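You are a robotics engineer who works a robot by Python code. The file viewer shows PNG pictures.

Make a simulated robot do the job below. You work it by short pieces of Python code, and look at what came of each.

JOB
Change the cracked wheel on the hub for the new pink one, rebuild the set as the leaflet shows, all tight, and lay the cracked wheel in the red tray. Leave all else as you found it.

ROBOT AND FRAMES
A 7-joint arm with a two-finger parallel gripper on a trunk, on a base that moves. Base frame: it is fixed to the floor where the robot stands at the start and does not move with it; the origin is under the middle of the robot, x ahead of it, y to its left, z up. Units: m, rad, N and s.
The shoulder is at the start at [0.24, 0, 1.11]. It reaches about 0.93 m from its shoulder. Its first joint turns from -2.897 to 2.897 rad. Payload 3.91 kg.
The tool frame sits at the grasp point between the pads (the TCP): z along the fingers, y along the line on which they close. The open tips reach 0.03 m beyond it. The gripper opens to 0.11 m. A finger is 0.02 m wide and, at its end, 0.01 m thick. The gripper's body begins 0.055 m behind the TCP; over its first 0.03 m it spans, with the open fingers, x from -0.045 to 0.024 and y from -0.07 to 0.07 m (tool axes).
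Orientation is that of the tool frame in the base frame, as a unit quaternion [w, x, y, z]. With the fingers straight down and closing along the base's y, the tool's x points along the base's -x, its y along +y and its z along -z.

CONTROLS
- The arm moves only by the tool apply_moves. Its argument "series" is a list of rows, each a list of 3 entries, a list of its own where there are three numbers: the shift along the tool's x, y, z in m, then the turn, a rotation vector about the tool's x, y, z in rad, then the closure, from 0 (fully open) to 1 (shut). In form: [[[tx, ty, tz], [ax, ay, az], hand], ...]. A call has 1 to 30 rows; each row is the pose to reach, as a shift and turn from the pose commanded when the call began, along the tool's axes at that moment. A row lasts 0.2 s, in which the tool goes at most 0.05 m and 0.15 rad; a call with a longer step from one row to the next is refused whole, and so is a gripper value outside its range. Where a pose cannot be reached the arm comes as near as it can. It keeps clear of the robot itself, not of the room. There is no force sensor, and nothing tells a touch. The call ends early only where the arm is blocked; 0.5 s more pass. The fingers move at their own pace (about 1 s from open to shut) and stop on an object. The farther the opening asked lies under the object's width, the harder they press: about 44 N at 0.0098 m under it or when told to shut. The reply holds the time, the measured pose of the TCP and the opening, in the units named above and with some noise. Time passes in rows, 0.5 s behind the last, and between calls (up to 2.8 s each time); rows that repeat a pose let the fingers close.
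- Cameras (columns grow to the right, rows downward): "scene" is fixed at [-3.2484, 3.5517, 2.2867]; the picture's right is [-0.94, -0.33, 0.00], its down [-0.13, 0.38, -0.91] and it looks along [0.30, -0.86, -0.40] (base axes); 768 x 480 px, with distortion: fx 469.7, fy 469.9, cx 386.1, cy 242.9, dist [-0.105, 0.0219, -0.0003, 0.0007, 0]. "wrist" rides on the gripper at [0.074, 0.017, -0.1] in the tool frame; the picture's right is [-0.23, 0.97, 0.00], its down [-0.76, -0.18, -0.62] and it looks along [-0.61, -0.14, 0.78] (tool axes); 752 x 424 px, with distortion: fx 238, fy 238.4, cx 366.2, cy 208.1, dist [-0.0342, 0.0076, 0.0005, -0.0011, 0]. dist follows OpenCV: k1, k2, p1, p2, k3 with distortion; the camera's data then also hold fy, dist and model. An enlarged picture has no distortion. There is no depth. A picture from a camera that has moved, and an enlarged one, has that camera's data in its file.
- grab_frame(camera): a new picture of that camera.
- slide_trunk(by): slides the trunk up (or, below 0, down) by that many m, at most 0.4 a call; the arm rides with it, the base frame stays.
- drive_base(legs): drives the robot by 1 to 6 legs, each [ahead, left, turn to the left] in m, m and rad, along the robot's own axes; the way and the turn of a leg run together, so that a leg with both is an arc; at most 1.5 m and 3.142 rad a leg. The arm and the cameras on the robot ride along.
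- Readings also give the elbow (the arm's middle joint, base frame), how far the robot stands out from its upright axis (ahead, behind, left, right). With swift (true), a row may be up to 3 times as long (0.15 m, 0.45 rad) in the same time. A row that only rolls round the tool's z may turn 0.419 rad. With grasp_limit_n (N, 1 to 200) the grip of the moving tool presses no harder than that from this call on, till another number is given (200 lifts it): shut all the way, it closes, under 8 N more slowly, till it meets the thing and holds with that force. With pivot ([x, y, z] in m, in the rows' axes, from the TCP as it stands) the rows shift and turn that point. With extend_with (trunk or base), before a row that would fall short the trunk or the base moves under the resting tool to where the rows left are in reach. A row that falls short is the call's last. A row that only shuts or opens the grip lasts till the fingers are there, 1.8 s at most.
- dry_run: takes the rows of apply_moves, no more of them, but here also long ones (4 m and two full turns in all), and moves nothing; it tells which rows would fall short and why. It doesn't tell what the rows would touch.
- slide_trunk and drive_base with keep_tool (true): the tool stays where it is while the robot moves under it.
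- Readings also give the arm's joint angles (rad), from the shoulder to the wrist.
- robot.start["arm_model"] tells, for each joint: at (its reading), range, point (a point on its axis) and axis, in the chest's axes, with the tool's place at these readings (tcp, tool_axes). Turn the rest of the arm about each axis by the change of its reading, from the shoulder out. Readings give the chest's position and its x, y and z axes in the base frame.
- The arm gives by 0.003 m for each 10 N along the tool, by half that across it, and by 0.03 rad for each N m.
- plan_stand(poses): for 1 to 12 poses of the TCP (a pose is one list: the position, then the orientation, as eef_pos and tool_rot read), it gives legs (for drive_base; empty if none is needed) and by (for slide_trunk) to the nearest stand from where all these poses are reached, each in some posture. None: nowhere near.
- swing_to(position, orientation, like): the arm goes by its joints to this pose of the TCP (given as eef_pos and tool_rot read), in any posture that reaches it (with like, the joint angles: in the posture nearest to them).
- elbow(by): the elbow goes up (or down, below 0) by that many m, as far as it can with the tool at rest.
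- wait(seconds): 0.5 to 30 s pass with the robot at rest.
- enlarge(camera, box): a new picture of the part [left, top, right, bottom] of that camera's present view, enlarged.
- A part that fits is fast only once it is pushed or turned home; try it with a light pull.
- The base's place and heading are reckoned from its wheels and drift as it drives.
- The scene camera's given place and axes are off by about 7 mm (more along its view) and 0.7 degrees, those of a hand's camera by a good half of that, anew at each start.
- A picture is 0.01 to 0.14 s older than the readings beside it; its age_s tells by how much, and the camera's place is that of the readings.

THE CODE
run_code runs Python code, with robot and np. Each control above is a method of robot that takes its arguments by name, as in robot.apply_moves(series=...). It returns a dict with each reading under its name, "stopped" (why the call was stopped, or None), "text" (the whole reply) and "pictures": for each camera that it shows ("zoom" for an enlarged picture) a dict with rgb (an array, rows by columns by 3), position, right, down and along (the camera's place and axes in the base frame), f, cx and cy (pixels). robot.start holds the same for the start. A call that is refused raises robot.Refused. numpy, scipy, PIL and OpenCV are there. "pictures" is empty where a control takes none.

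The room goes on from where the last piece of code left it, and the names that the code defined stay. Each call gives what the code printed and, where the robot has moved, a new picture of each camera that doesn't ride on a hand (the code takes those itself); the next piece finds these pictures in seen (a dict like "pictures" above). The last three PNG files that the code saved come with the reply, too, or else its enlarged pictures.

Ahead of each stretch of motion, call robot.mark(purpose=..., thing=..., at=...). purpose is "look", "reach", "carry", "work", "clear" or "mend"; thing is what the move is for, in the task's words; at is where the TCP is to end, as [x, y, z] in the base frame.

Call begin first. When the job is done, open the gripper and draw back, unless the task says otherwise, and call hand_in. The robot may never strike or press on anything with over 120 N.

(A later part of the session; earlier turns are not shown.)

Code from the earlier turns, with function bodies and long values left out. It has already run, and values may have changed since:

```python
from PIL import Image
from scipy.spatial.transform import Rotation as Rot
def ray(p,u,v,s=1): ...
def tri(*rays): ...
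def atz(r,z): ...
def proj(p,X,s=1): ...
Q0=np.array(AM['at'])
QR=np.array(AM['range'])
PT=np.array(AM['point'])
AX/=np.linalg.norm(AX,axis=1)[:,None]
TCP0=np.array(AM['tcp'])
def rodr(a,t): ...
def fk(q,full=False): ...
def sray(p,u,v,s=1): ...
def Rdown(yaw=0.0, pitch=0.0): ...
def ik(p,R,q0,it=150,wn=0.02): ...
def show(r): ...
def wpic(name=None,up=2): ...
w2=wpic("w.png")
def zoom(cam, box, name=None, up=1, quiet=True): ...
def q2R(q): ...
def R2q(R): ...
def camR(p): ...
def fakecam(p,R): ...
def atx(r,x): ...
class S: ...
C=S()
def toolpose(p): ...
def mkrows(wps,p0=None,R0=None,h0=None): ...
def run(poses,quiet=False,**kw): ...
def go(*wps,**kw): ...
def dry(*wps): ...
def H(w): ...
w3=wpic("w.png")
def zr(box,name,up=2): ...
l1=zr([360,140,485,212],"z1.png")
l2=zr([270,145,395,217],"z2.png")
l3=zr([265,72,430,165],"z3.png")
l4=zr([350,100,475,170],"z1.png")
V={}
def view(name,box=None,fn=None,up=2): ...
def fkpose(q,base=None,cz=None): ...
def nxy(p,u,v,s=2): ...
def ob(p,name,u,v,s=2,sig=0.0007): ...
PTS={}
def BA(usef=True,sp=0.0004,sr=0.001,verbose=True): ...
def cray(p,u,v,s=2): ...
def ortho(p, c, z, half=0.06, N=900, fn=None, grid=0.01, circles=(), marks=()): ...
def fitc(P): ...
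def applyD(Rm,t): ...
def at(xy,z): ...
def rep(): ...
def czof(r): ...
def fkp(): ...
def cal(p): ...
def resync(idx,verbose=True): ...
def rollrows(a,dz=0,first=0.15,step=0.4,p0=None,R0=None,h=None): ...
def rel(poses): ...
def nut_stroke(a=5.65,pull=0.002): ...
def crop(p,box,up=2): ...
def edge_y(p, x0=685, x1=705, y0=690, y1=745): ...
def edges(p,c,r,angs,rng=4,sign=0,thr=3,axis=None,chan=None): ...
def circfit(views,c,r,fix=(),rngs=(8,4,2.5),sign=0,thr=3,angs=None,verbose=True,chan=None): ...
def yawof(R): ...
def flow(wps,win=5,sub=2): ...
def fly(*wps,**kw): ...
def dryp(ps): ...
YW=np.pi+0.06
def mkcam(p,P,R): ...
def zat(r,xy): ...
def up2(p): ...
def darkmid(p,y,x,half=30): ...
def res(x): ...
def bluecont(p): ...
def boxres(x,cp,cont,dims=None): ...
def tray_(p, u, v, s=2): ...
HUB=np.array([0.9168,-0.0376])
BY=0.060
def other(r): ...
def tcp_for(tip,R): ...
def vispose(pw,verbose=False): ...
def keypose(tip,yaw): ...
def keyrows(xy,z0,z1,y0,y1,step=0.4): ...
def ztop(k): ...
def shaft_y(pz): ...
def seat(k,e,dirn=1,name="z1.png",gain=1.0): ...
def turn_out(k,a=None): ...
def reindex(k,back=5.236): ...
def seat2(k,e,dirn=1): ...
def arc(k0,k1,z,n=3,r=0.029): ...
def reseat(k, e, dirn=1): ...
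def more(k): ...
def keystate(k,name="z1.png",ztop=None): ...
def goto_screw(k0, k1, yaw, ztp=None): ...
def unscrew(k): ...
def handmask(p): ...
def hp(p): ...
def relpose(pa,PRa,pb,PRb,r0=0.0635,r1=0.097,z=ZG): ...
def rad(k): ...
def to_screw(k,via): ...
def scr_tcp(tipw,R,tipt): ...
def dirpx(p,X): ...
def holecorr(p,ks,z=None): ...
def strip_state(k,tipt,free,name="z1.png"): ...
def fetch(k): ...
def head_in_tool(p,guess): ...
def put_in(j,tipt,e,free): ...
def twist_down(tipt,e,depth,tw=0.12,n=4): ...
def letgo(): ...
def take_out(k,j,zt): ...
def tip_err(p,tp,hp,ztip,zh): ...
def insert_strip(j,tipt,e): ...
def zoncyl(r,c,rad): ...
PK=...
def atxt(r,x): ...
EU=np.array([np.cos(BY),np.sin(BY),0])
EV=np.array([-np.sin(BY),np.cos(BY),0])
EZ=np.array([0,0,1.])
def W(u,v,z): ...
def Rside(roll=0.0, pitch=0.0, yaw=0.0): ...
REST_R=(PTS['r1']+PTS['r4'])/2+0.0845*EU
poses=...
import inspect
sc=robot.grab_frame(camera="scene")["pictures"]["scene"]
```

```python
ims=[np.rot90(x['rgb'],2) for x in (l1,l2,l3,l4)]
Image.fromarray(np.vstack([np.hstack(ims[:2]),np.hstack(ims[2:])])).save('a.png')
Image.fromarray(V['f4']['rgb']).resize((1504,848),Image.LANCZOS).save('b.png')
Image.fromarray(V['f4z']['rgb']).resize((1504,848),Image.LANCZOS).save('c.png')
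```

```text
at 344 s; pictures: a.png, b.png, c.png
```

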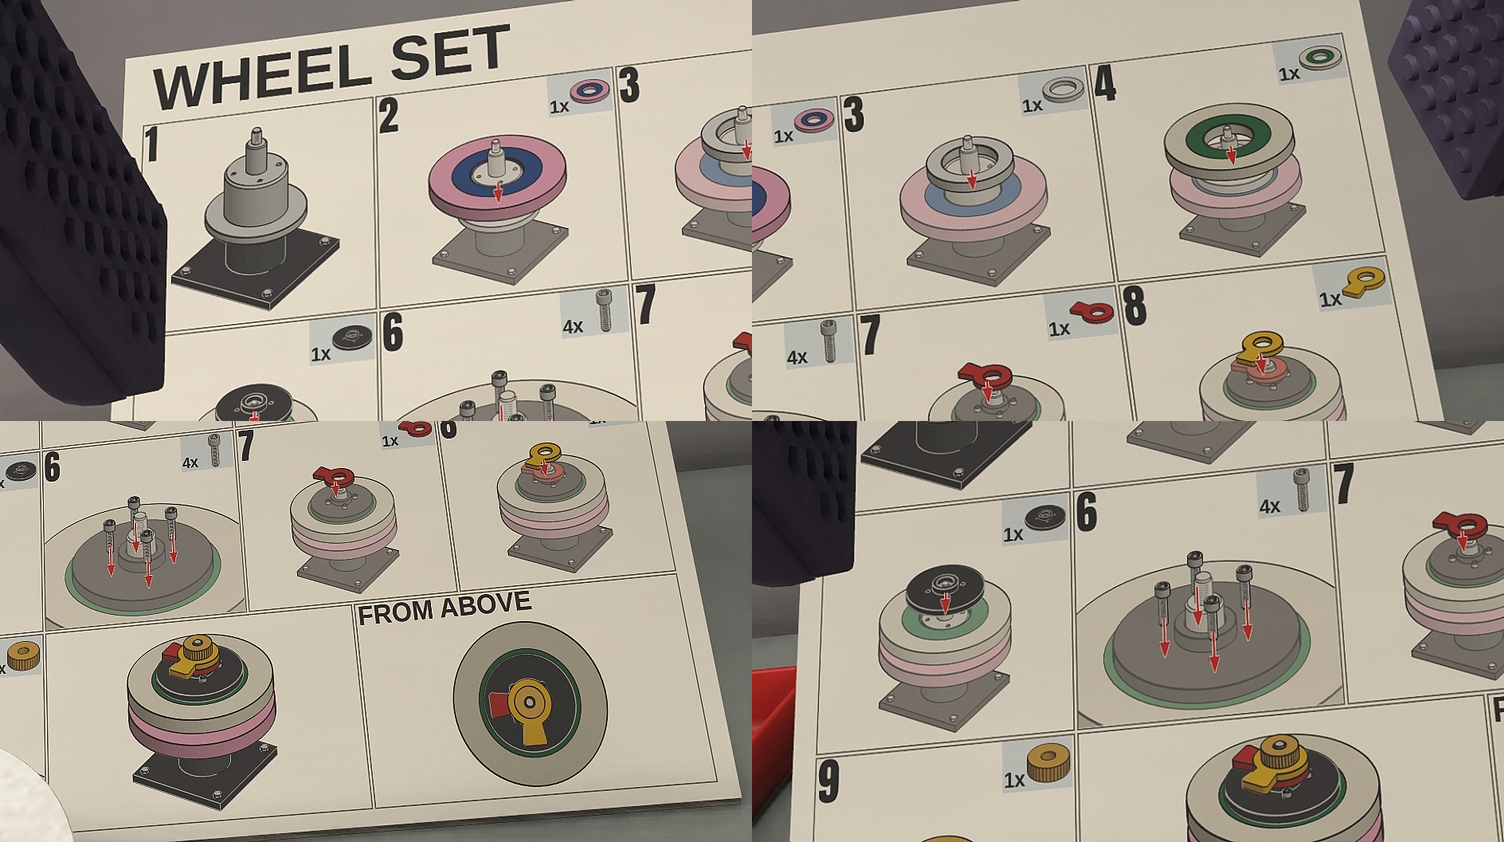

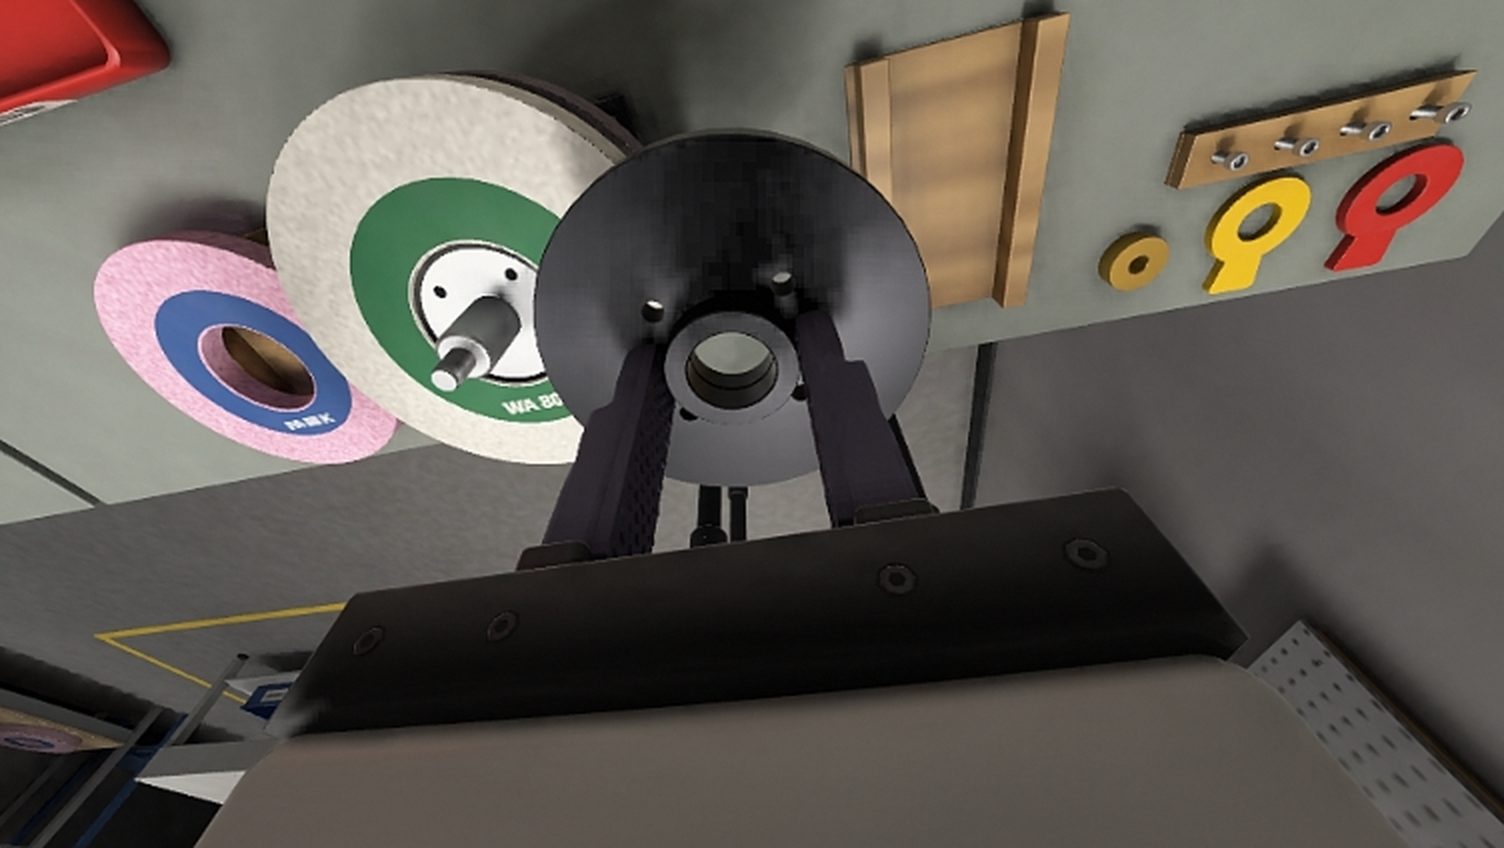

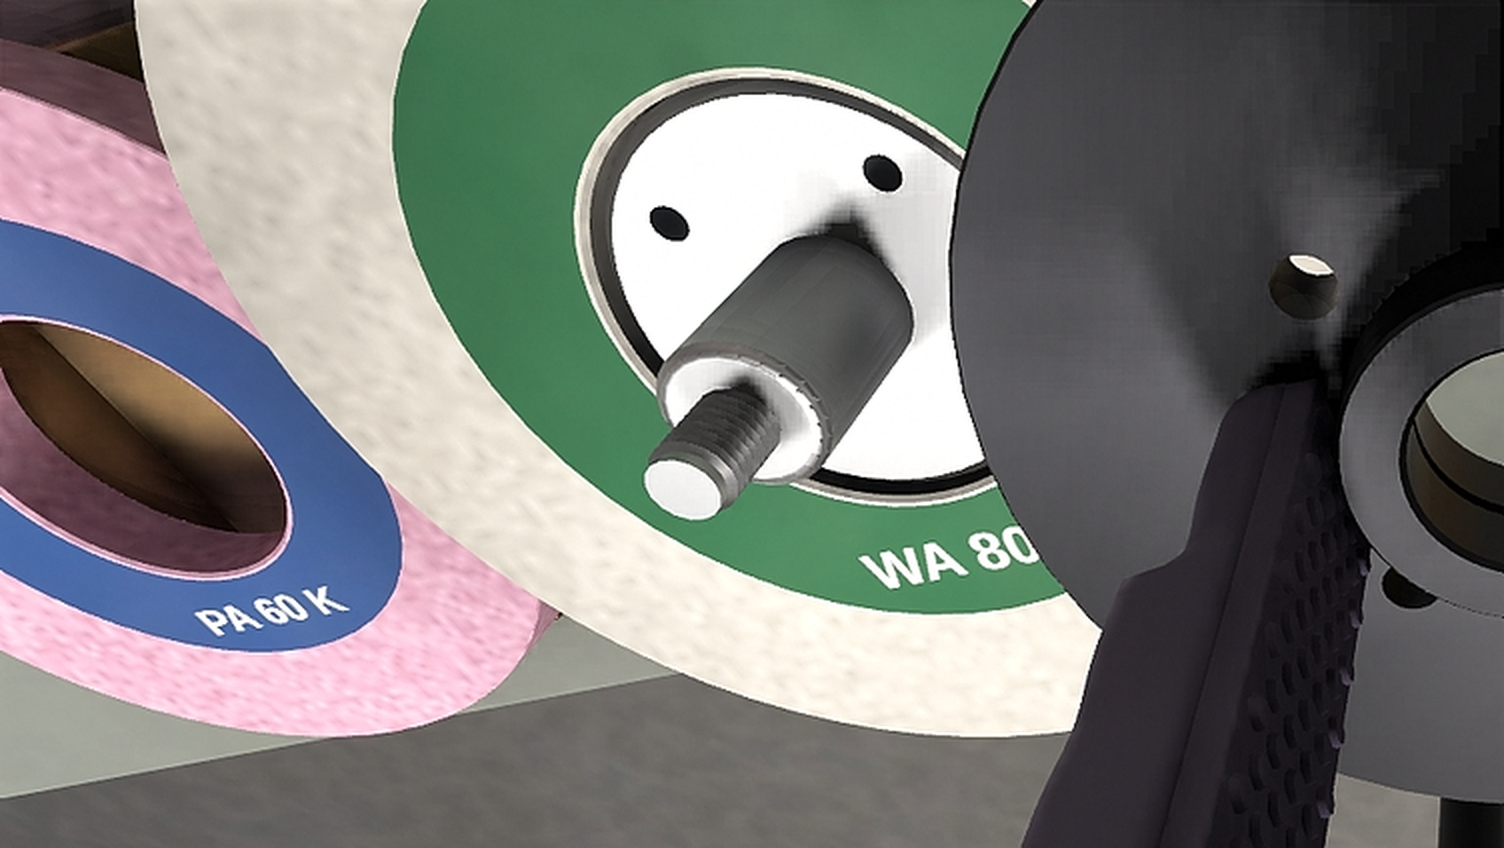

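```python
def pose7(p,R): return [float(x) for x in p]+[float(x) for x in R2q(R)]
D=0.035;TIPZ=0.0295
def wtcp(u,v,z,back=0,yaw=0.0):
    R=Rside(0,0,yaw);return W(u,v,z)-R[:,2]*(0.1-D+TIPZ+back)
keyp={'hub':(0,0,1.0,0),'hubback':(0,0,1.0,0.06),'hubhi':(0,0,1.09,0),'hublo':(0,0,0.964,0),'rr':(-0.03,-0.26,0.9127,0),'rrback':(-0.03,-0.26,0.9127,0.06),'lr':(-0.029,0.2625,0.9127,0),'lrback':(-0.029,0.2625,0.9127,0.06),'edge':(-0.098,0.48,0.89,0),'edgeback':(-0.098,0.48,0.89,0.06)}
for roll in (0,np.pi):
    print(robot.plan_stand(poses=[pose7(wtcp(*k),Rside(roll)) for k in keyp.values()])['text'])
print(PT,AX,Q0,TCP0)
P,R,pts,axs=fk(C.q,True);print(pts,P)
```

```text
legs: [[-0.225, 0.075, 0.0], [0.0, 0.0, 0.262]]
by: 0.0
legs: [[-0.225, 0.15, 0.0]]
by: 0.0
[[ 0.1     0.      0.1   ]
 [ 0.1     0.      0.    ]
 [ 0.1954  0.03    0.0409]
 [ 0.421   0.0685  0.152 ]
 [ 0.4172 -0.0421  0.1995]
 [ 0.3462 -0.2683  0.2606]
 [ 0.3462 -0.2683  0.1906]] [[ 0.      0.     -1.    ]
 [ 0.2998 -0.954   0.    ]
 [ 0.8831  0.2775  0.3783]
 [ 0.461  -0.3633 -0.8096]
 [-0.2901 -0.9239  0.2494]
 [ 0.9541 -0.2996 -0.0001]
 [-0.0002 -0.0003 -1.    ]] [-0.3044  1.9588  1.0647  2.0022  0.9899  1.8225  1.2671] [ 0.3461 -0.2684  0.0556]
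[[ 0.1     0.      0.1   ]
 [ 0.1     0.      0.    ]
 [ 0.2075 -0.0045  0.01  ]
 [ 0.4573 -0.0496  0.0261]
 [ 0.5155 -0.154   0.0113]
 [ 0.566  -0.3899 -0.0304]
 [ 0.5659 -0.3898 -0.1004]] [ 0.5659 -0.3895 -0.2354]
at 344 s; pictures: scene
```

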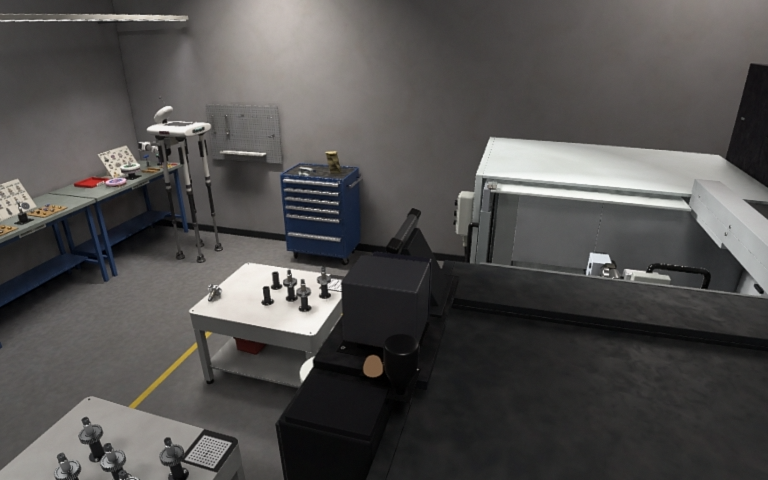

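```python
def track(q,P,R,chest,yaw=0.0,wn=0.02):
    Rz=Rot.from_euler('z',yaw).as_matrix();p=Rz.T@(P-chest);R=Rz.T@R
    mid=QR.mean(1);hw=(QR[:,1]-QR[:,0])/2
    for k in range(8):
        pp,RR,pts,axs=fk(q,True)
        e=np.r_[p-pp,0.3*Rot.from_matrix(R@RR.T).as_rotvec()]
        J=np.vstack([np.cross(axs,pp-pts).T,0.3*axs.T]);Ji=J.T@np.linalg.inv(J@J.T+1e-4*np.eye(6))
        n=-((q-mid)/hw)**7*0.1*(k<3)
        dq=Ji@e+(np.eye(7)-Ji@J)@n;m=np.abs(dq).max()
        if m>0.15:dq*=0.15/m
        q=np.clip(q+dq,QR[:,0],QR[:,1])
    pp,RR=fk(q);return q,np.linalg.norm(np.r_[p-pp,0.3*Rot.from_matrix(R@RR.T).as_rotvec()])
def simpath(q,pts,chest,yaw=0.0,verbose=False):
    out=[];mm=9;me=0
    for (p0,R0),(p1,R1) in zip(pts[:-1],pts[1:]):
        rv=Rot.from_matrix(R1@R0.T).as_rotvec();n=int(max(np.linalg.norm(p1-p0)/0.03,np.linalg.norm(rv)/0.1))+1;m=9;e_=0
        for t in np.arange(1,n+1)/n:
            q,e=track(q,p0+(p1-p0)*t,Rot.from_rotvec(rv*t).as_matrix()@R0,chest,yaw);m=min(m,np.minimum(q-QR[:,0],QR[:,1]-q).min());e_=max(e_,e)
        out.append((q.copy(),m,e_))
        if verbose:print(q.round(2),round(m,2),round(e_,4),'elbow',(fk(q,True)[2][3]+chest).round(2))
    return out
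q1,_=ik(np.array([0.566,-0.39,-0.15]),Rdown(YW),C.q)[:2]
for bx,by in [(0.0,0.05),(-0.05,0.1),(0.05,0.0),(-0.05,0.0)]:
  for cz_ in (1.156,):
    for roll in (0,np.pi):
        chest=np.array([bx+0.14,by,cz_]);print(bx,by,cz_,'roll',round(roll,2))
        P0=chest+fk(q1)[0]
        seq=[(P0,Rdown(YW))]+[(wtcp(*keyp[k]),Rside(roll)) for k in ['hubback','hubhi','rr','rrback','hublo','edge','edgeback','lr','hubhi']]
        simpath(q1,seq,chest,verbose=True)
```

```text
0.0 0.05 1.156 roll 0
[-0.93  1.36  1.95  2.42  2.86  1.52 -3.  ] 0.0 0.2631 elbow [0.48 0.31 1.07]
[-0.86  1.43  1.68  2.25  2.86  1.42 -3.  ] 0.0 0.2431 elbow [0.5 0.3 1.1]
[-0.09  1.33  1.95  1.7   2.86  1.62 -3.  ] 0.0 0.2512 elbow [0.59 0.05 1.06]
[-0.06  1.34  1.99  1.82  2.86  1.78 -3.  ] 0.0 0.2626 elbow [0.59 0.04 1.06]
[-0.89  1.31  1.96  2.22  2.86  1.39 -3.  ] 0.0 0.276 elbow [0.48 0.3  1.05]
[-1.95  1.16  1.95  1.74  2.06 -0.27 -1.58] 0.0 0.2994 elbow [0.15 0.36 1.  ]
[-2.08  1.26  2.06  1.85  2.06 -0.35 -1.6 ] 0.5 0.0 elbow [0.1  0.36 1.03]
[-2.15  0.15  1.81  2.03  2.49  0.47 -1.13] 0.37 0.0 elbow [0.24 0.11 0.8 ]
[-1.75 -1.15  1.55  2.18  2.86  0.73 -0.25] 0.0 0.0369 elbow [ 0.33 -0.27  1.01]
0.0 0.05 1.156 roll 3.14
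[-0.19  2.15  2.57  2.26  2.86  1.68 -1.15] 0.0 0.0282 elbow [0.55 0.09 1.33]
[-0.49  2.16  2.26  2.18  2.86  1.43 -0.87] 0.0 0.0711 elbow [0.53 0.17 1.34]
[ 0.28  1.71  2.45  1.52  2.79  1.64 -0.86] 0.0 0.044 elbow [ 0.58 -0.07  1.18]
[ 0.33  1.73  2.45  1.66  2.73  1.78 -0.91] 0.09 0.0 elbow [ 0.57 -0.09  1.19]
[-0.18  2.04  2.57  2.05  2.86  1.57 -1.15] 0.0 0.0494 elbow [0.57 0.09 1.29]
[-1.1   1.98  2.57  2.16  2.86  1.35 -1.47] 0.0 0.3415 elbow [0.41 0.35 1.27]
[-1.18  1.98  2.57  2.25  2.86  1.43 -1.5 ] 0.0 0.3617 elbow [0.39 0.36 1.27]
[-0.68  2.    2.57  2.18  2.86  1.51 -1.33] 0.0 0.3493 elbow [0.52 0.25 1.28]
[-0.5   2.16  2.25  2.18  2.86  1.43 -0.87] 0.0 0.1878 elbow [0.53 0.17 1.34]
-0.05 0.1 1.156 roll 0
[-0.73  1.37  1.88  2.2   2.86  1.5  -3.  ] 0.0 0.2393 elbow [0.47 0.31 1.07]
[-0.67  1.46  1.67  2.03  2.86  1.39 -3.  ] 0.0 0.2214 elbow [0.49 0.29 1.11]
[ 0.08  1.33  1.9   1.37  2.86  1.47 -3.  ] 0.0 0.2235 elbow [0.53 0.04 1.06]
[ 0.08  1.34  1.93  1.53  2.86  1.63 -3.  ] 0.0 0.2359 elbow [0.53 0.04 1.06]
[-0.69  1.32  1.88  2.    2.86  1.35 -3.  ] 0.0 0.25 elbow [0.48 0.29 1.06]
[-1.9   0.88  1.77  1.76  2.15 -0.03 -1.44] 0.0 0.29 elbow [0.13 0.37 0.92]
[-2.08  0.98  1.92  1.9   2.08 -0.09 -1.41] 0.64 0.0 elbow [0.08 0.37 0.94]
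[-1.38  0.13  1.19  1.94  2.81  0.42 -1.39] 0.05 0.0 elbow [0.23 0.15 0.8 ]
[-0.06  0.46  0.47  2.11  2.86  1.09 -2.05] 0.0 0.2644 elbow [0.38 0.1  0.85]
-0.05 0.1 1.156 roll 3.14
[-0.14  2.09  2.54  2.06  2.86  1.58 -1.05] 0.0 0.0237 elbow [0.52 0.13 1.31]
[-0.32  2.16  2.32  1.96  2.86  1.35 -0.85] 0.0 0.0203 elbow [0.49 0.17 1.34]
[ 0.38  1.62  2.42  1.19  2.78  1.47 -0.75] 0.0 0.0116 elbow [ 0.52 -0.05  1.15]
[ 0.4   1.67  2.43  1.38  2.74  1.62 -0.8 ] 0.09 0.0 elbow [ 0.51 -0.06  1.16]
[-0.09  1.98  2.57  1.84  2.86  1.46 -1.07] 0.0 0.0333 elbow [0.53 0.11 1.27]
[-0.94  1.97  2.57  2.09  2.86  1.35 -1.47] 0.0 0.3039 elbow [0.41 0.37 1.27]
[-1.    1.98  2.57  2.21  2.86  1.45 -1.5 ] 0.0 0.3156 elbow [0.39 0.38 1.27]
[-0.55  1.97  2.57  2.04  2.86  1.45 -1.31] 0.0 0.3013 elbow [0.49 0.26 1.27]
[-0.32  2.16  2.31  1.96  2.86  1.35 -0.85] 0.0 0.1594 elbow [0.49 0.17 1.34]
0.05 0.0 1.156 roll 0
[-1.16  1.35  2.04  2.57  2.86  1.5  -3.  ] 0.0 0.2881 elbow [0.46 0.31 1.06]
[-1.06  1.39  1.71  2.44  2.86  1.42 -3.  ] 0.0 0.2666 elbow [0.49 0.29 1.09]
[-0.24  1.34  2.02  1.97  2.86  1.75 -3.  ] 0.0 0.2784 elbow [0.63 0.05 1.06]
[-0.18  1.35  2.07  2.07  2.86  1.92 -3.  ] 0.0 0.2902 elbow [0.64 0.03 1.06]
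[-1.12  1.32  2.04  2.43  2.86  1.39 -3.  ] 0.0 0.3071 elbow [0.47 0.3  1.05]
[-1.97  1.35  2.08  1.67  2.1  -0.48 -1.77] 0.0 0.3104 elbow [0.18 0.33 1.06]
[-2.09  1.43  2.16  1.76  2.13 -0.56 -1.79] 0.4 0.0 elbow [0.14 0.32 1.08]
[-2.28  0.37  1.89  2.08  2.32  0.39 -1.16] 0.43 0.0 elbow [0.24 0.11 0.82]
[-1.88 -0.46  1.91  2.4   2.86  0.96 -1.22] 0.0 0.1445 elbow [ 0.37 -0.15  0.84]
0.05 0.0 1.156 roll 3.14
[-0.28  2.16  2.57  2.44  2.86  1.79 -1.21] 0.0 0.051 elbow [0.6  0.07 1.33]
[-0.67  2.16  2.22  2.38  2.86  1.49 -0.9 ] 0.0 0.1231 elbow [0.55 0.17 1.34]
[ 0.22  1.77  2.48  1.78  2.79  1.79 -0.96] 0.0 0.089 elbow [ 0.64 -0.1   1.2 ]
[ 0.29  1.78  2.49  1.9   2.71  1.92 -1.03] 0.07 0.0 elbow [ 0.63 -0.12  1.2 ]
[-0.26  2.08  2.57  2.24  2.86  1.67 -1.21] 0.0 0.0674 elbow [0.61 0.07 1.31]
[-1.29  1.98  2.57  2.21  2.86  1.31 -1.45] 0.0 0.3894 elbow [0.4  0.32 1.27]
[-1.4   1.97  2.57  2.28  2.86  1.37 -1.49] 0.0 0.4215 elbow [0.37 0.33 1.27]
[-0.86  2.01  2.57  2.3   2.86  1.54 -1.33] 0.0 0.413 elbow [0.53 0.24 1.28]
[-0.68  2.16  2.21  2.38  2.86  1.49 -0.89] 0.0 0.2258 elbow [0.55 0.17 1.34]
-0.05 0.0 1.156 roll 0
[-1.05  1.24  1.85  2.3   2.86  1.31 -3.  ] 0.0 0.2486 elbow [0.39 0.27 1.03]
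[-0.93  1.37  1.62  2.11  2.86  1.22 -3.  ] 0.0 0.2304 elbow [0.43 0.26 1.08]
[-0.24  1.3   1.92  1.7   2.86  1.48 -3.  ] 0.0 0.2535 elbow [0.53 0.05 1.05]
[-0.23  1.32  1.98  1.85  2.86  1.64 -3.  ] 0.0 0.2668 elbow [0.53 0.05 1.05]
[-0.98  1.2   1.85  2.09  2.86  1.19 -3.  ] 0.0 0.2708 elbow [0.4  0.26 1.02]
[-1.72  1.29  1.97  1.48  2.   -0.41 -1.72] 0.0 0.2716 elbow [0.17 0.34 1.04]
[-1.87  1.33  2.04  1.62  2.02 -0.45 -1.71] 0.52 0.0 elbow [0.12 0.34 1.05]
[-1.5   0.33  1.2   1.82  2.44  0.38 -1.23] 0.42 0.0 elbow [0.23 0.13 0.82]
[-0.16  0.41  0.32  2.11  2.86  0.96 -1.85] 0.0 0.1793 elbow [0.36 0.02 0.84]
-0.05 0.0 1.156 roll 3.14
[-0.3   2.16  2.57  2.16  2.86  1.53 -1.17] 0.0 0.0624 elbow [0.5  0.08 1.33]
[-0.52  2.16  2.36  2.06  2.86  1.27 -0.95] 0.0 0.1122 elbow [0.47 0.13 1.34]
[ 0.18  1.73  2.49  1.5   2.86  1.53 -0.89] 0.0 0.0802 elbow [ 0.54 -0.09  1.18]
[ 0.2   1.75  2.49  1.67  2.82  1.68 -0.92] 0.02 0.0 elbow [ 0.54 -0.09  1.19]
[-0.27  2.03  2.57  1.93  2.86  1.41 -1.17] 0.0 0.0797 elbow [0.52 0.07 1.29]
[-1.1   1.91  2.57  1.93  2.86  1.21 -1.57] 0.0 0.3735 elbow [0.37 0.3  1.25]
[-1.15  1.93  2.57  2.03  2.86  1.31 -1.64] 0.0 0.3887 elbow [0.35 0.31 1.25]
[-0.74  1.97  2.57  1.99  2.86  1.35 -1.4 ] 0.0 0.3743 elbow [0.46 0.22 1.27]
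[-0.53  2.16  2.35  2.06  2.86  1.27 -0.95] 0.0 0.2222 elbow [0.47 0.14 1.34]
at 344 s; pictures: none, as the robot has not moved
```

```python
qs=np.array([-0.8,1.3,1.94,2.04,0.46,-1.38,-0.19])
for bx,by in [(0.0,0.05),(-0.05,0.05),(-0.05,0.1),(0.0,0.15),(0.03,0.1),(-0.08,0.0)]:
  for cz_ in (1.156,):
        chest=np.array([bx+0.14,by,cz_]);print(bx,by,cz_)
        q,e,m=ik(wtcp(*keyp['hubback'])-chest,Rside(0),qs)
        seq=[(wtcp(*keyp[k]),Rside(0)) for k in ['hubback','hubback','hubhi','rr','rrback','hublo','edge','edgeback','lr','hubhi']]
        simpath(q,seq,chest,verbose=True)
```

```text
0.0 0.05 1.156
[-1.07  0.65  1.72  2.26  0.63 -1.17  0.5 ] 0.3 0.0 elbow [0.37 0.22 0.87]
[-0.78  0.81  1.33  2.17  0.37 -1.24  0.6 ] 0.32 0.0 elbow [0.45 0.21 0.91]
[-0.03  0.72  1.3   1.52  0.85 -1.36  0.14] 0.42 0.0 elbow [0.48 0.02 0.89]
[-0.06  0.62  1.34  1.66  0.93 -1.45  0.21] 0.56 0.0 elbow [0.46 0.03 0.87]
[-0.98  0.55  1.56  2.04  0.67 -0.96  0.5 ] 0.52 0.0 elbow [0.37 0.19 0.85]
[-2.03  0.9   1.76  1.74  0.42  0.16  0.27] 0.41 0.0 elbow [0.15 0.31 0.93]
[-2.23  0.93  1.86  1.85  0.42  0.21  0.27] 0.63 0.0 elbow [0.09 0.29 0.93]
[-1.78  0.76  1.86  2.03  0.5  -0.4   0.37] 0.53 0.0 elbow [0.22 0.29 0.89]
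[-0.8   0.85  1.36  2.17  0.36 -1.25  0.56] 0.35 0.0 elbow [0.46 0.22 0.92]
-0.05 0.05 1.156
[-0.93  0.76  1.61  2.12  0.57 -1.15  0.4 ] 0.45 0.0 elbow [0.37 0.23 0.89]
[-0.73  0.94  1.32  2.01  0.32 -1.18  0.48] 0.47 0.0 elbow [0.43 0.22 0.95]
[-0.    0.84  1.31  1.36  0.76 -1.3   0.05] 0.58 0.0 elbow [0.46 0.02 0.92]
[-0.04  0.74  1.36  1.54  0.82 -1.41  0.12] 0.6 0.0 elbow [0.44 0.03 0.9 ]
[-0.83  0.71  1.48  1.88  0.62 -0.97  0.36] 0.64 0.0 elbow [0.38 0.2  0.88]
[-1.87  0.88  1.67  1.63  0.43  0.13  0.26] 0.55 0.0 elbow [0.14 0.32 0.92]
[-2.07  0.9   1.78  1.77  0.44  0.16  0.26] 0.78 0.0 elbow [0.09 0.31 0.93]
[-1.58  0.76  1.72  1.89  0.5  -0.4   0.34] 0.66 0.0 elbow [0.22 0.29 0.89]
[-0.73  0.95  1.33  2.01  0.32 -1.18  0.48] 0.51 0.0 elbow [0.43 0.22 0.95]
-0.05 0.1 1.156
[-0.76  0.69  1.51  2.06  0.63 -1.19  0.45] 0.5 0.0 elbow [0.38 0.23 0.88]
[-0.57  0.89  1.24  1.96  0.4  -1.23  0.52] 0.52 0.0 elbow [0.45 0.23 0.94]
[ 0.18  0.87  1.22  1.19  0.77 -1.3   0.01] 0.64 0.0 elbow [0.46 0.02 0.93]
[ 0.15  0.78  1.25  1.38  0.82 -1.42  0.08] 0.59 0.0 elbow [0.44 0.03 0.91]
[-0.65  0.64  1.36  1.83  0.68 -1.01  0.4 ] 0.62 0.0 elbow [0.39 0.21 0.87]
[-1.91  0.86  1.75  1.76  0.35  0.02  0.38] 0.53 0.0 elbow [0.13 0.36 0.92]
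[-2.12  0.89  1.88  1.9   0.36  0.05  0.38] 0.67 0.0 elbow [0.08 0.35 0.92]
[-1.55  0.63  1.71  1.94  0.47 -0.46  0.5 ] 0.58 0.0 elbow [0.23 0.31 0.86]
[-0.55  0.86  1.21  1.96  0.41 -1.22  0.55] 0.52 0.0 elbow [0.45 0.22 0.93]
0.0 0.15 1.156
[-0.62  0.44  1.41  2.13  0.8  -1.21  0.61] 0.44 0.0 elbow [0.39 0.21 0.83]
[-0.39  0.71  1.12  2.05  0.55 -1.31  0.67] 0.45 0.0 elbow [0.48 0.21 0.89]
[ 0.36  0.82  1.08  1.17  0.86 -1.36  0.05] 0.57 0.0 elbow [0.49 0.02 0.92]
[ 0.36  0.73  1.1   1.33  0.92 -1.47  0.12] 0.53 0.0 elbow [0.47 0.03 0.9 ]
[-0.48  0.4   1.19  1.92  0.83 -1.01  0.56] 0.56 0.0 elbow [0.39 0.19 0.83]
[-0.89 -0.05  0.07  1.98 -1.21 -0.83  2.64] 0.37 0.0 elbow [0.25 0.16 0.79]
[-0.93 -0.16 -0.01  2.1  -1.29 -0.93  2.68] 0.32 0.0 elbow [0.23 0.13 0.8 ]
[-0.71 -0.13  0.5   2.11 -0.33 -0.46  1.93] 0.35 0.0 elbow [0.24 0.13 0.79]
[-0.21  0.55  0.85  2.05  0.61 -1.2   0.84] 0.38 0.0 elbow [0.45 0.17 0.86]
0.03 0.1 1.156
[-0.99  0.44  1.7   2.28  0.77 -1.18  0.63] 0.28 0.0 elbow [0.38 0.21 0.83]
[-0.6   0.65  1.22  2.21  0.5  -1.3   0.73] 0.29 0.0 elbow [0.48 0.2  0.88]
[ 0.16  0.69  1.17  1.45  0.91 -1.4   0.15] 0.4 0.0 elbow [0.5  0.03 0.89]
[ 0.17  0.6   1.19  1.58  0.99 -1.49  0.21] 0.52 0.0 elbow [0.47 0.03 0.87]
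[-0.81  0.24  1.36  2.08  0.79 -0.89  0.72] 0.49 0.0 elbow [0.36 0.14 0.81]
[-2.19  0.89  1.9   1.92  0.49  0.08  0.26] 0.31 0.0 elbow [0.14 0.34 0.92]
[-2.4   0.93  2.    2.02  0.49  0.16  0.27] 0.47 0.0 elbow [0.09 0.31 0.93]
[-1.87  0.71  2.01  2.16  0.57 -0.49  0.4 ] 0.39 0.0 elbow [0.23 0.32 0.87]
[-0.63  0.71  1.27  2.21  0.49 -1.33  0.67] 0.27 0.0 elbow [0.49 0.22 0.89]
-0.08 0.0 1.156
[-1.01  0.89  1.62  2.06  0.49 -1.06  0.3 ] 0.51 0.0 elbow [0.34 0.22 0.93]
[-0.84  1.07  1.39  1.94  0.24 -1.07  0.38] 0.53 0.0 elbow [0.4  0.21 0.99]
[-0.15  0.87  1.4   1.4   0.71 -1.24  0.02] 0.65 0.0 elbow [0.44 0.01 0.93]
[-0.21  0.79  1.45  1.58  0.77 -1.35  0.09] 0.66 0.0 elbow [0.42 0.02 0.9 ]
[-0.9   0.85  1.53  1.81  0.55 -0.9   0.24] 0.7 0.0 elbow [0.36 0.19 0.92]
[-1.7   0.88  1.49  1.4   0.53  0.26  0.17] 0.68 0.0 elbow [0.16 0.28 0.93]
[-1.91  0.88  1.61  1.56  0.55  0.27  0.15] 0.95 0.0 elbow [0.1  0.27 0.93]
[-1.49  0.86  1.64  1.73  0.57 -0.31  0.15] 0.83 0.0 elbow [0.22 0.27 0.92]
[-0.85  1.11  1.42  1.94  0.23 -1.08  0.32] 0.61 0.0 elbow [0.4  0.22 1.  ]
at 344 s; pictures: none, as the robot has not moved
```

```python
zz=zoom('scene',[130,90,250,270],'a.png',2)
print(zz['rgb'].shape)
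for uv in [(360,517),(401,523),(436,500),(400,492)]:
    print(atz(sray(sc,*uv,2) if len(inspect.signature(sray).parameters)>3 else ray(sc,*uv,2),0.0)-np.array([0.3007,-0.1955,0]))
print(robot.start['text'][:1500])
```

```text
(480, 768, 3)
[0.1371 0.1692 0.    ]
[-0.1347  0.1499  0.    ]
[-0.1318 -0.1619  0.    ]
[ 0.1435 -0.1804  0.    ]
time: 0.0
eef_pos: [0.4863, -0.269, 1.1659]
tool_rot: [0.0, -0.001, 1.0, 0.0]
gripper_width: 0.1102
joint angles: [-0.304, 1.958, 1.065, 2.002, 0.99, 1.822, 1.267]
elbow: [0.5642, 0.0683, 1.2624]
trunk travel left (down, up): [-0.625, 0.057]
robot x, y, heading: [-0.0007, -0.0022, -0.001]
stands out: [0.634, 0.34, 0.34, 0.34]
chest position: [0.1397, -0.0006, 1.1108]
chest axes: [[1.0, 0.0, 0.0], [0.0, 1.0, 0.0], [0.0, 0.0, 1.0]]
at 344 s; pictures: a.png
```

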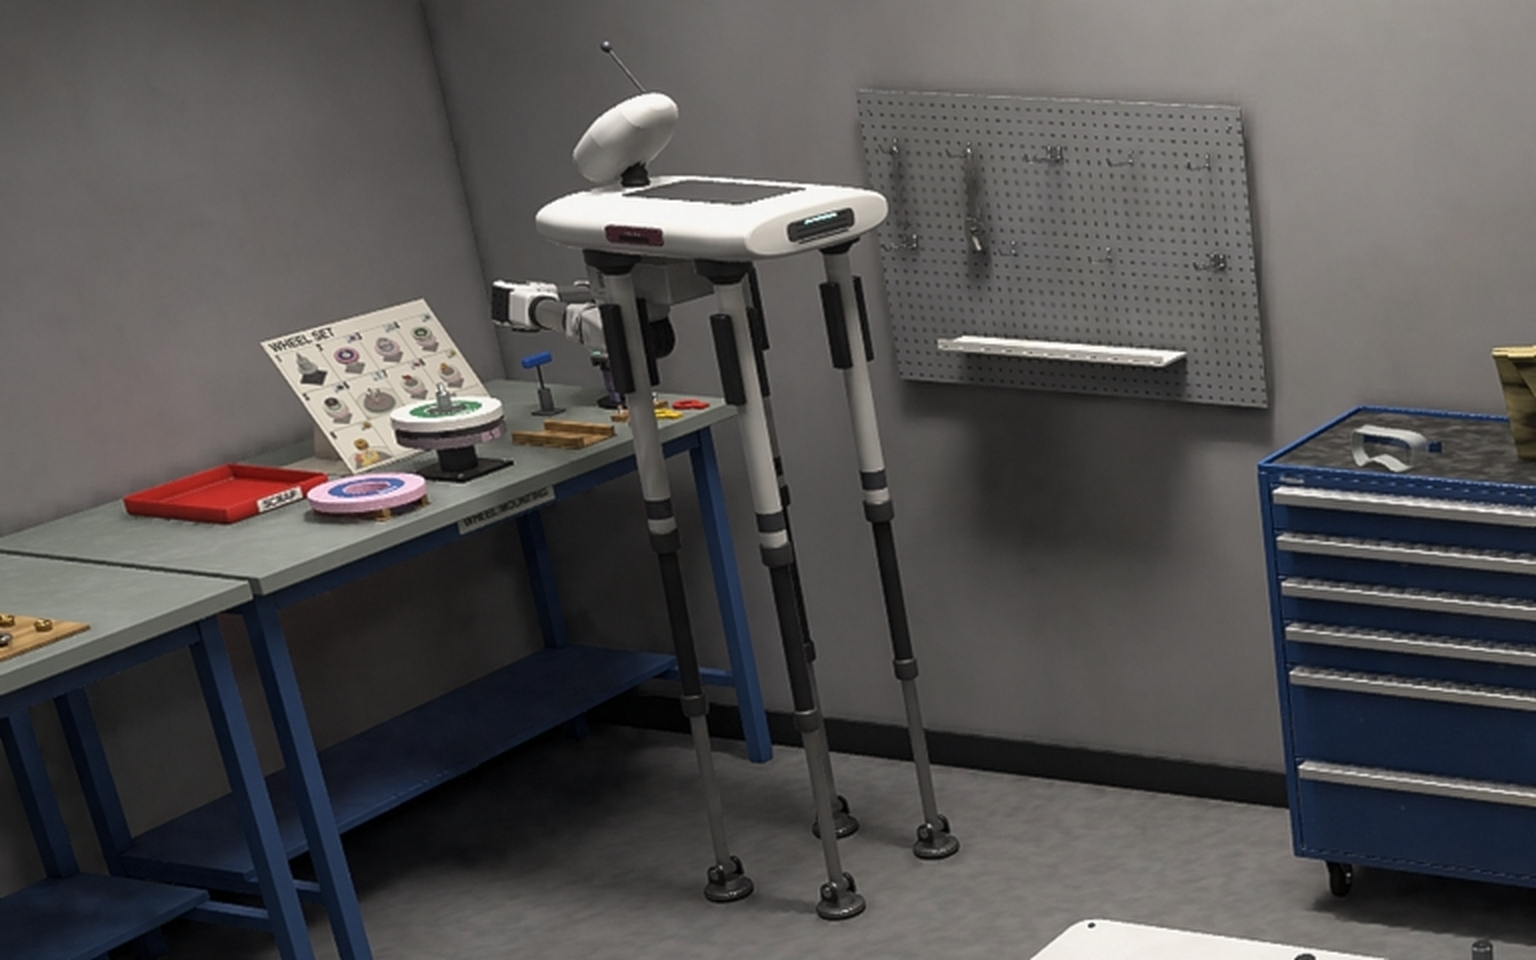

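```python
def Rz3(a): return Rot.from_euler('z',a).as_matrix()
HD=0.7;SHO=np.array([0.19,0.05]);BN=SHO-0.24*np.array([np.cos(HD),np.sin(HD)]);print(BN)
chN=np.r_[BN+0.14*np.array([np.cos(HD),np.sin(HD)]),1.156]
def ikw(P,R,chest,yaw,q0): return ik(Rz3(-yaw)@(P-chest),Rz3(-yaw)@R,q0)
PRE=wtcp(0,0,1.06,0.10);print(PRE)
qg,e,m=ikw(PRE,Rside(0),chN,HD,qs+np.r_[HD,0,0,0,0,0,0]);print(qg.round(2),e,m)
ch0=np.array([0.4402,-0.1949,1.156])
# hand corner points in tool frame
HP=np.array([[x,y,z] for x in(-0.045,0.024) for y in(-0.07,0.07) for z in(-0.055,-0.12)]+[[0,0.03,0.03],[0,-0.03,0.03],[0.09,0.017,-0.1]])
def swingtrace(qa,qb,chest,yaw):
    for t in np.linspace(0,1,7):
        p,R,pts,_=fk(qa+(qb-qa)*t,True);p=Rz3(yaw)@p+chest;R=Rz3(yaw)@R;X=p+HP@R.T
        print(round(t,2),p.round(3),'z',R[:,2].round(2),'minz',X[:,2].min().round(3),'maxx',X[:,0].max().round(3),'wrist',(Rz3(yaw)@pts[5]+chest).round(2),'elb',(Rz3(yaw)@pts[3]+chest).round(2))
for P1 in ([0.96,-0.585,1.06],[0.85,-0.6,1.06]):
    qa=simpath(C.q,[(C.p,C.R),(np.array(P1),C.R)],ch0)[-1][0];print(qa.round(2))
    for qq0 in ([-0.3,1.3,1.8,2.1,0.3,-1.3,-0.2],qg):
        qb,e,m=ikw(PRE,Rside(0),chN,HD,qq0);print('to',qb.round(2),e,m);swingtrace(qa,qb,ch0,0)
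def legfor(d,th):
    Vm=np.array([[np.sin(th),-(1-np.cos(th))],[1-np.cos(th),np.sin(th)]])/th if abs(th)>1e-6 else np.eye(2)
    return np.linalg.solve(Vm,d)
lg=legfor(BN-np.array([0.3007,-0.1955]),HD);print(lg)
def drivetrace(b0,h0,lg,th,q):
    for t in np.linspace(1e-4,1,9):
        a=th*t;Vm=np.array([[np.sin(a),-(1-np.cos(a))],[1-np.cos(a),np.sin(a)]])/a if abs(a)>1e-9 else np.eye(2)
        b=b0+Rz3(h0)[:2,:2]@Vm@(lg*t);yw=h0+a;ch=np.r_[b+0.14*np.array([np.cos(yw),np.sin(yw)]),1.156]
        p,R,pts,_=fk(q,True);p=Rz3(yw)@p+ch;R=Rz3(yw)@R;X=p+HP@R.T
        print(round(t,2),'base',b.round(3),'tcp',p.round(3),'hubdist',np.linalg.norm(X[:,:2]-HUB[:2],axis=1).min().round(3),'elb',(Rz3(yw)@pts[3]+ch).round(2))
drivetrace(np.array([0.3007,-0.1955]),0,lg,HD,qg)
```

```text
[ 0.0064 -0.1046]
[ 0.7226 -0.0493  1.06  ]
[-0.21  0.77  1.53  2.3   0.48 -1.29  0.55] 3.688170304128013e-16 0.26875334510287807
[ 0.    1.84  1.58  1.46  1.31  1.59 -1.52]
to [-0.21  0.76  1.52  2.3   0.48 -1.29  0.55] 2.24200082182242e-16 0.26875325013727824
0.0 [ 0.96  -0.585  1.06 ] z [ 0. -0. -1.] minz 1.03 maxx 1.051 wrist [ 0.96 -0.59  1.27] elb [ 0.89 -0.23  1.25]
0.17 [ 0.88  -0.669  1.013] z [-0.28 -0.44 -0.85] minz 0.972 maxx 0.987 wrist [ 0.94 -0.58  1.19] elb [ 0.9  -0.22  1.19]
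0.33 [ 0.813 -0.727  1.034] z [-0.43 -0.78 -0.46] minz 0.994 maxx 0.93 wrist [ 0.9  -0.57  1.13] elb [ 0.9  -0.21  1.12]
0.5 [ 0.793 -0.748  1.088] z [-0.3  -0.95  0.01] minz 1.011 maxx 0.906 wrist [ 0.85 -0.55  1.09] elb [ 0.89 -0.19  1.06]
0.67 [ 0.821 -0.731  1.125] z [ 0.07 -0.95  0.31] minz 1.017 maxx 0.901 wrist [ 0.81 -0.54  1.06] elb [ 0.87 -0.18  1.  ]
0.83 [ 0.865 -0.682  1.116] z [ 0.51 -0.81  0.3 ] minz 1.013 maxx 0.888 wrist [ 0.76 -0.52  1.05] elb [ 0.83 -0.18  0.95]
1.0 [ 0.884 -0.614  1.06 ] z [ 0.8 -0.6  0. ] minz 0.99 maxx 0.908 wrist [ 0.72 -0.49  1.06] elb [ 0.79 -0.18  0.9 ]
to [-0.15  0.5   1.35  2.3   0.51 -1.16  0.8 ] 2.228071383564185e-16 0.26874569859686437
0.0 [ 0.96  -0.585  1.06 ] z [ 0. -0. -1.] minz 1.03 maxx 1.051 wrist [ 0.96 -0.59  1.27] elb [ 0.89 -0.23  1.25]
0.17 [ 0.868 -0.673  1.01 ] z [-0.32 -0.45 -0.84] minz 0.969 maxx 0.977 wrist [ 0.93 -0.58  1.18] elb [ 0.9  -0.22  1.17]
0.33 [ 0.793 -0.733  1.038] z [-0.48 -0.78 -0.4 ] minz 0.994 maxx 0.913 wrist [ 0.89 -0.57  1.12] elb [ 0.9  -0.21  1.09]
0.5 [ 0.774 -0.752  1.1  ] z [-0.35 -0.93  0.1 ] minz 1.011 maxx 0.889 wrist [ 0.85 -0.56  1.08] elb [ 0.87 -0.21  1.02]
0.67 [ 0.81  -0.73   1.142] z [ 0.06 -0.92  0.4 ] minz 1.024 maxx 0.889 wrist [ 0.8  -0.54  1.06] elb [ 0.84 -0.2   0.95]
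0.83 [ 0.862 -0.679  1.127] z [ 0.52 -0.78  0.35] minz 1.019 maxx 0.883 wrist [ 0.76 -0.52  1.05] elb [ 0.78 -0.2   0.89]
1.0 [ 0.884 -0.614  1.06 ] z [ 0.8 -0.6 -0. ] minz 0.99 maxx 0.908 wrist [ 0.72 -0.49  1.06] elb [ 0.72 -0.2   0.84]
[ 0.03  1.85  1.53  1.73  1.29  1.57 -1.82]
to [-0.21  0.76  1.52  2.3   0.48 -1.29  0.55] 2.24200082182242e-16 0.26875325013727824
0.0 [ 0.85 -0.6   1.06] z [-0. -0. -1.] minz 1.03 maxx 0.941 wrist [ 0.85 -0.6   1.27] elb [ 0.88 -0.24  1.26]
0.17 [ 0.769 -0.665  1.031] z [-0.38 -0.4  -0.84] minz 0.991 maxx 0.884 wrist [ 0.85 -0.58  1.2 ] elb [ 0.9  -0.23  1.19]
0.33 [ 0.716 -0.713  1.065] z [-0.56 -0.72 -0.41] minz 1.022 maxx 0.843 wrist [ 0.83 -0.57  1.15] elb [ 0.9  -0.21  1.13]
0.5 [ 0.721 -0.733  1.123] z [-0.42 -0.9   0.06] minz 1.044 maxx 0.845 wrist [ 0.81 -0.55  1.11] elb [ 0.89 -0.2   1.06]
0.67 [ 0.777 -0.72   1.155] z [-0.01 -0.93  0.36] minz 1.045 maxx 0.868 wrist [ 0.78 -0.53  1.08] elb [ 0.87 -0.19  1.  ]
0.83 [ 0.847 -0.678  1.133] z [ 0.48 -0.82  0.33] minz 1.026 maxx 0.876 wrist [ 0.75 -0.51  1.07] elb [ 0.83 -0.18  0.95]
1.0 [ 0.884 -0.614  1.06 ] z [ 0.8 -0.6  0. ] minz 0.99 maxx 0.908 wrist [ 0.72 -0.49  1.06] elb [ 0.79 -0.18  0.9 ]
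to [-0.15  0.5   1.35  2.3   0.51 -1.16  0.8 ] 2.228071383564185e-16 0.26874569859686437
0.0 [ 0.85 -0.6   1.06] z [-0. -0. -1.] minz 1.03 maxx 0.941 wrist [ 0.85 -0.6   1.27] elb [ 0.88 -0.24  1.26]
0.17 [ 0.759 -0.668  1.032] z [-0.41 -0.4  -0.82] minz 0.992 maxx 0.875 wrist [ 0.84 -0.59  1.2 ] elb [ 0.9  -0.23  1.18]
0.33 [ 0.7   -0.715  1.075] z [-0.61 -0.71 -0.35] minz 1.027 maxx 0.828 wrist [ 0.83 -0.57  1.15] elb [ 0.9  -0.22  1.1 ]
0.5 [ 0.708 -0.732  1.141] z [-0.46 -0.88  0.16] minz 1.048 maxx 0.833 wrist [ 0.8  -0.55  1.11] elb [ 0.88 -0.21  1.02]
0.67 [ 0.771 -0.716  1.176] z [-0.01 -0.89  0.46] minz 1.055 maxx 0.86 wrist [ 0.77 -0.53  1.08] elb [ 0.84 -0.2   0.95]
0.83 [ 0.847 -0.673  1.146] z [ 0.5  -0.78  0.39] minz 1.034 maxx 0.871 wrist [ 0.75 -0.51  1.07] elb [ 0.79 -0.2   0.89]
1.0 [ 0.884 -0.614  1.06 ] z [ 0.8 -0.6 -0. ] minz 0.99 maxx 0.908 wrist [ 0.72 -0.49  1.06] elb [ 0.72 -0.2   0.84]
[-0.2503  0.1901]
0.0 base [ 0.301 -0.195] tcp [ 0.884 -0.615  1.06 ] hubdist 0.449 elb [ 0.79 -0.18  0.9 ]
0.13 base [ 0.268 -0.173] tcp [ 0.886 -0.54   1.06 ] hubdist 0.379 elb [ 0.76 -0.11  0.9 ]
0.25 base [ 0.234 -0.154] tcp [ 0.882 -0.465  1.06 ] hubdist 0.313 elb [ 0.72 -0.05  0.9 ]
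0.38 base [ 0.199 -0.137] tcp [ 0.871 -0.391  1.06 ] hubdist 0.255 elb [0.67 0.01 0.9 ]
0.5 base [ 0.162 -0.124] tcp [ 0.853 -0.318  1.06 ] hubdist 0.212 elb [0.62 0.06 0.9 ]
0.63 base [ 0.124 -0.114] tcp [ 0.83  -0.246  1.06 ] hubdist 0.195 elb [0.56 0.11 0.9 ]
0.75 base [ 0.085 -0.108] tcp [ 0.8   -0.178  1.06 ] hubdist 0.168 elb [0.5  0.16 0.9 ]
0.88 base [ 0.046 -0.104] tcp [ 0.764 -0.112  1.06 ] hubdist 0.144 elb [0.44 0.19 0.9 ]
1.0 base [ 0.006 -0.105] tcp [ 0.723 -0.049  1.06 ] hubdist 0.165 elb [0.37 0.23 0.9 ]
at 344 s; pictures: none, as the robot has not moved
```

```python
P1=np.array([0.83,-0.61,1.08])
qa=simpath(C.q,[(C.p,C.R),(P1,C.R)],ch0)[-1][0]
drivetrace(np.array([0.3007,-0.1955]),0,lg,HD,qa)
robot.mark(purpose="clear",thing="black flange",at=[float(x) for x in P1])
fly((C.p+[0,0,0.045],None,None,0.03),(P1,None,H(0.04),0.045))
rep()
view('d0',None,'w.png');
```

```text
0.0 base [ 0.301 -0.195] tcp [ 0.831 -0.611  1.08 ] hubdist 0.506 elb [ 0.88 -0.25  1.27]
0.13 base [ 0.268 -0.173] tcp [ 0.832 -0.54   1.08 ] hubdist 0.436 elb [ 0.85 -0.18  1.27]
0.25 base [ 0.234 -0.154] tcp [ 0.828 -0.47   1.08 ] hubdist 0.368 elb [ 0.82 -0.11  1.27]
0.38 base [ 0.199 -0.137] tcp [ 0.818 -0.401  1.08 ] hubdist 0.305 elb [ 0.77 -0.04  1.27]
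0.5 base [ 0.162 -0.124] tcp [ 0.802 -0.332  1.08 ] hubdist 0.252 elb [0.73 0.02 1.27]
0.63 base [ 0.124 -0.114] tcp [ 0.779 -0.266  1.08 ] hubdist 0.206 elb [0.67 0.08 1.27]
0.75 base [ 0.085 -0.108] tcp [ 0.751 -0.201  1.08 ] hubdist 0.152 elb [0.62 0.13 1.27]
0.88 base [ 0.046 -0.104] tcp [ 0.718 -0.139  1.08 ] hubdist 0.132 elb [0.55 0.18 1.27]
1.0 base [ 0.006 -0.105] tcp [ 0.679 -0.081  1.08 ] hubdist 0.161 elb [0.49 0.22 1.27]
rows 9
t 346.6 cmd [ 0.83 -0.61  1.08] dp mm [-2.3 -2.7 -2.1] dr [-0.     0.002 -0.004] w 0.04 q [0.061, 1.93, 1.548, 1.723, 1.21, 1.538, -1.843] cz 1.156
FK [ 0.8297 -0.6104  1.0791] err mm [-0.32 -0.4  -0.9 ] rot mrad [-0.   2.4 -1.2] w 0.04 q [ 0.061  1.93   1.548  1.723  1.21   1.538 -1.843] [0.4396, -0.1941, 1.156]
at 347 s; pictures: scene, w.png
```

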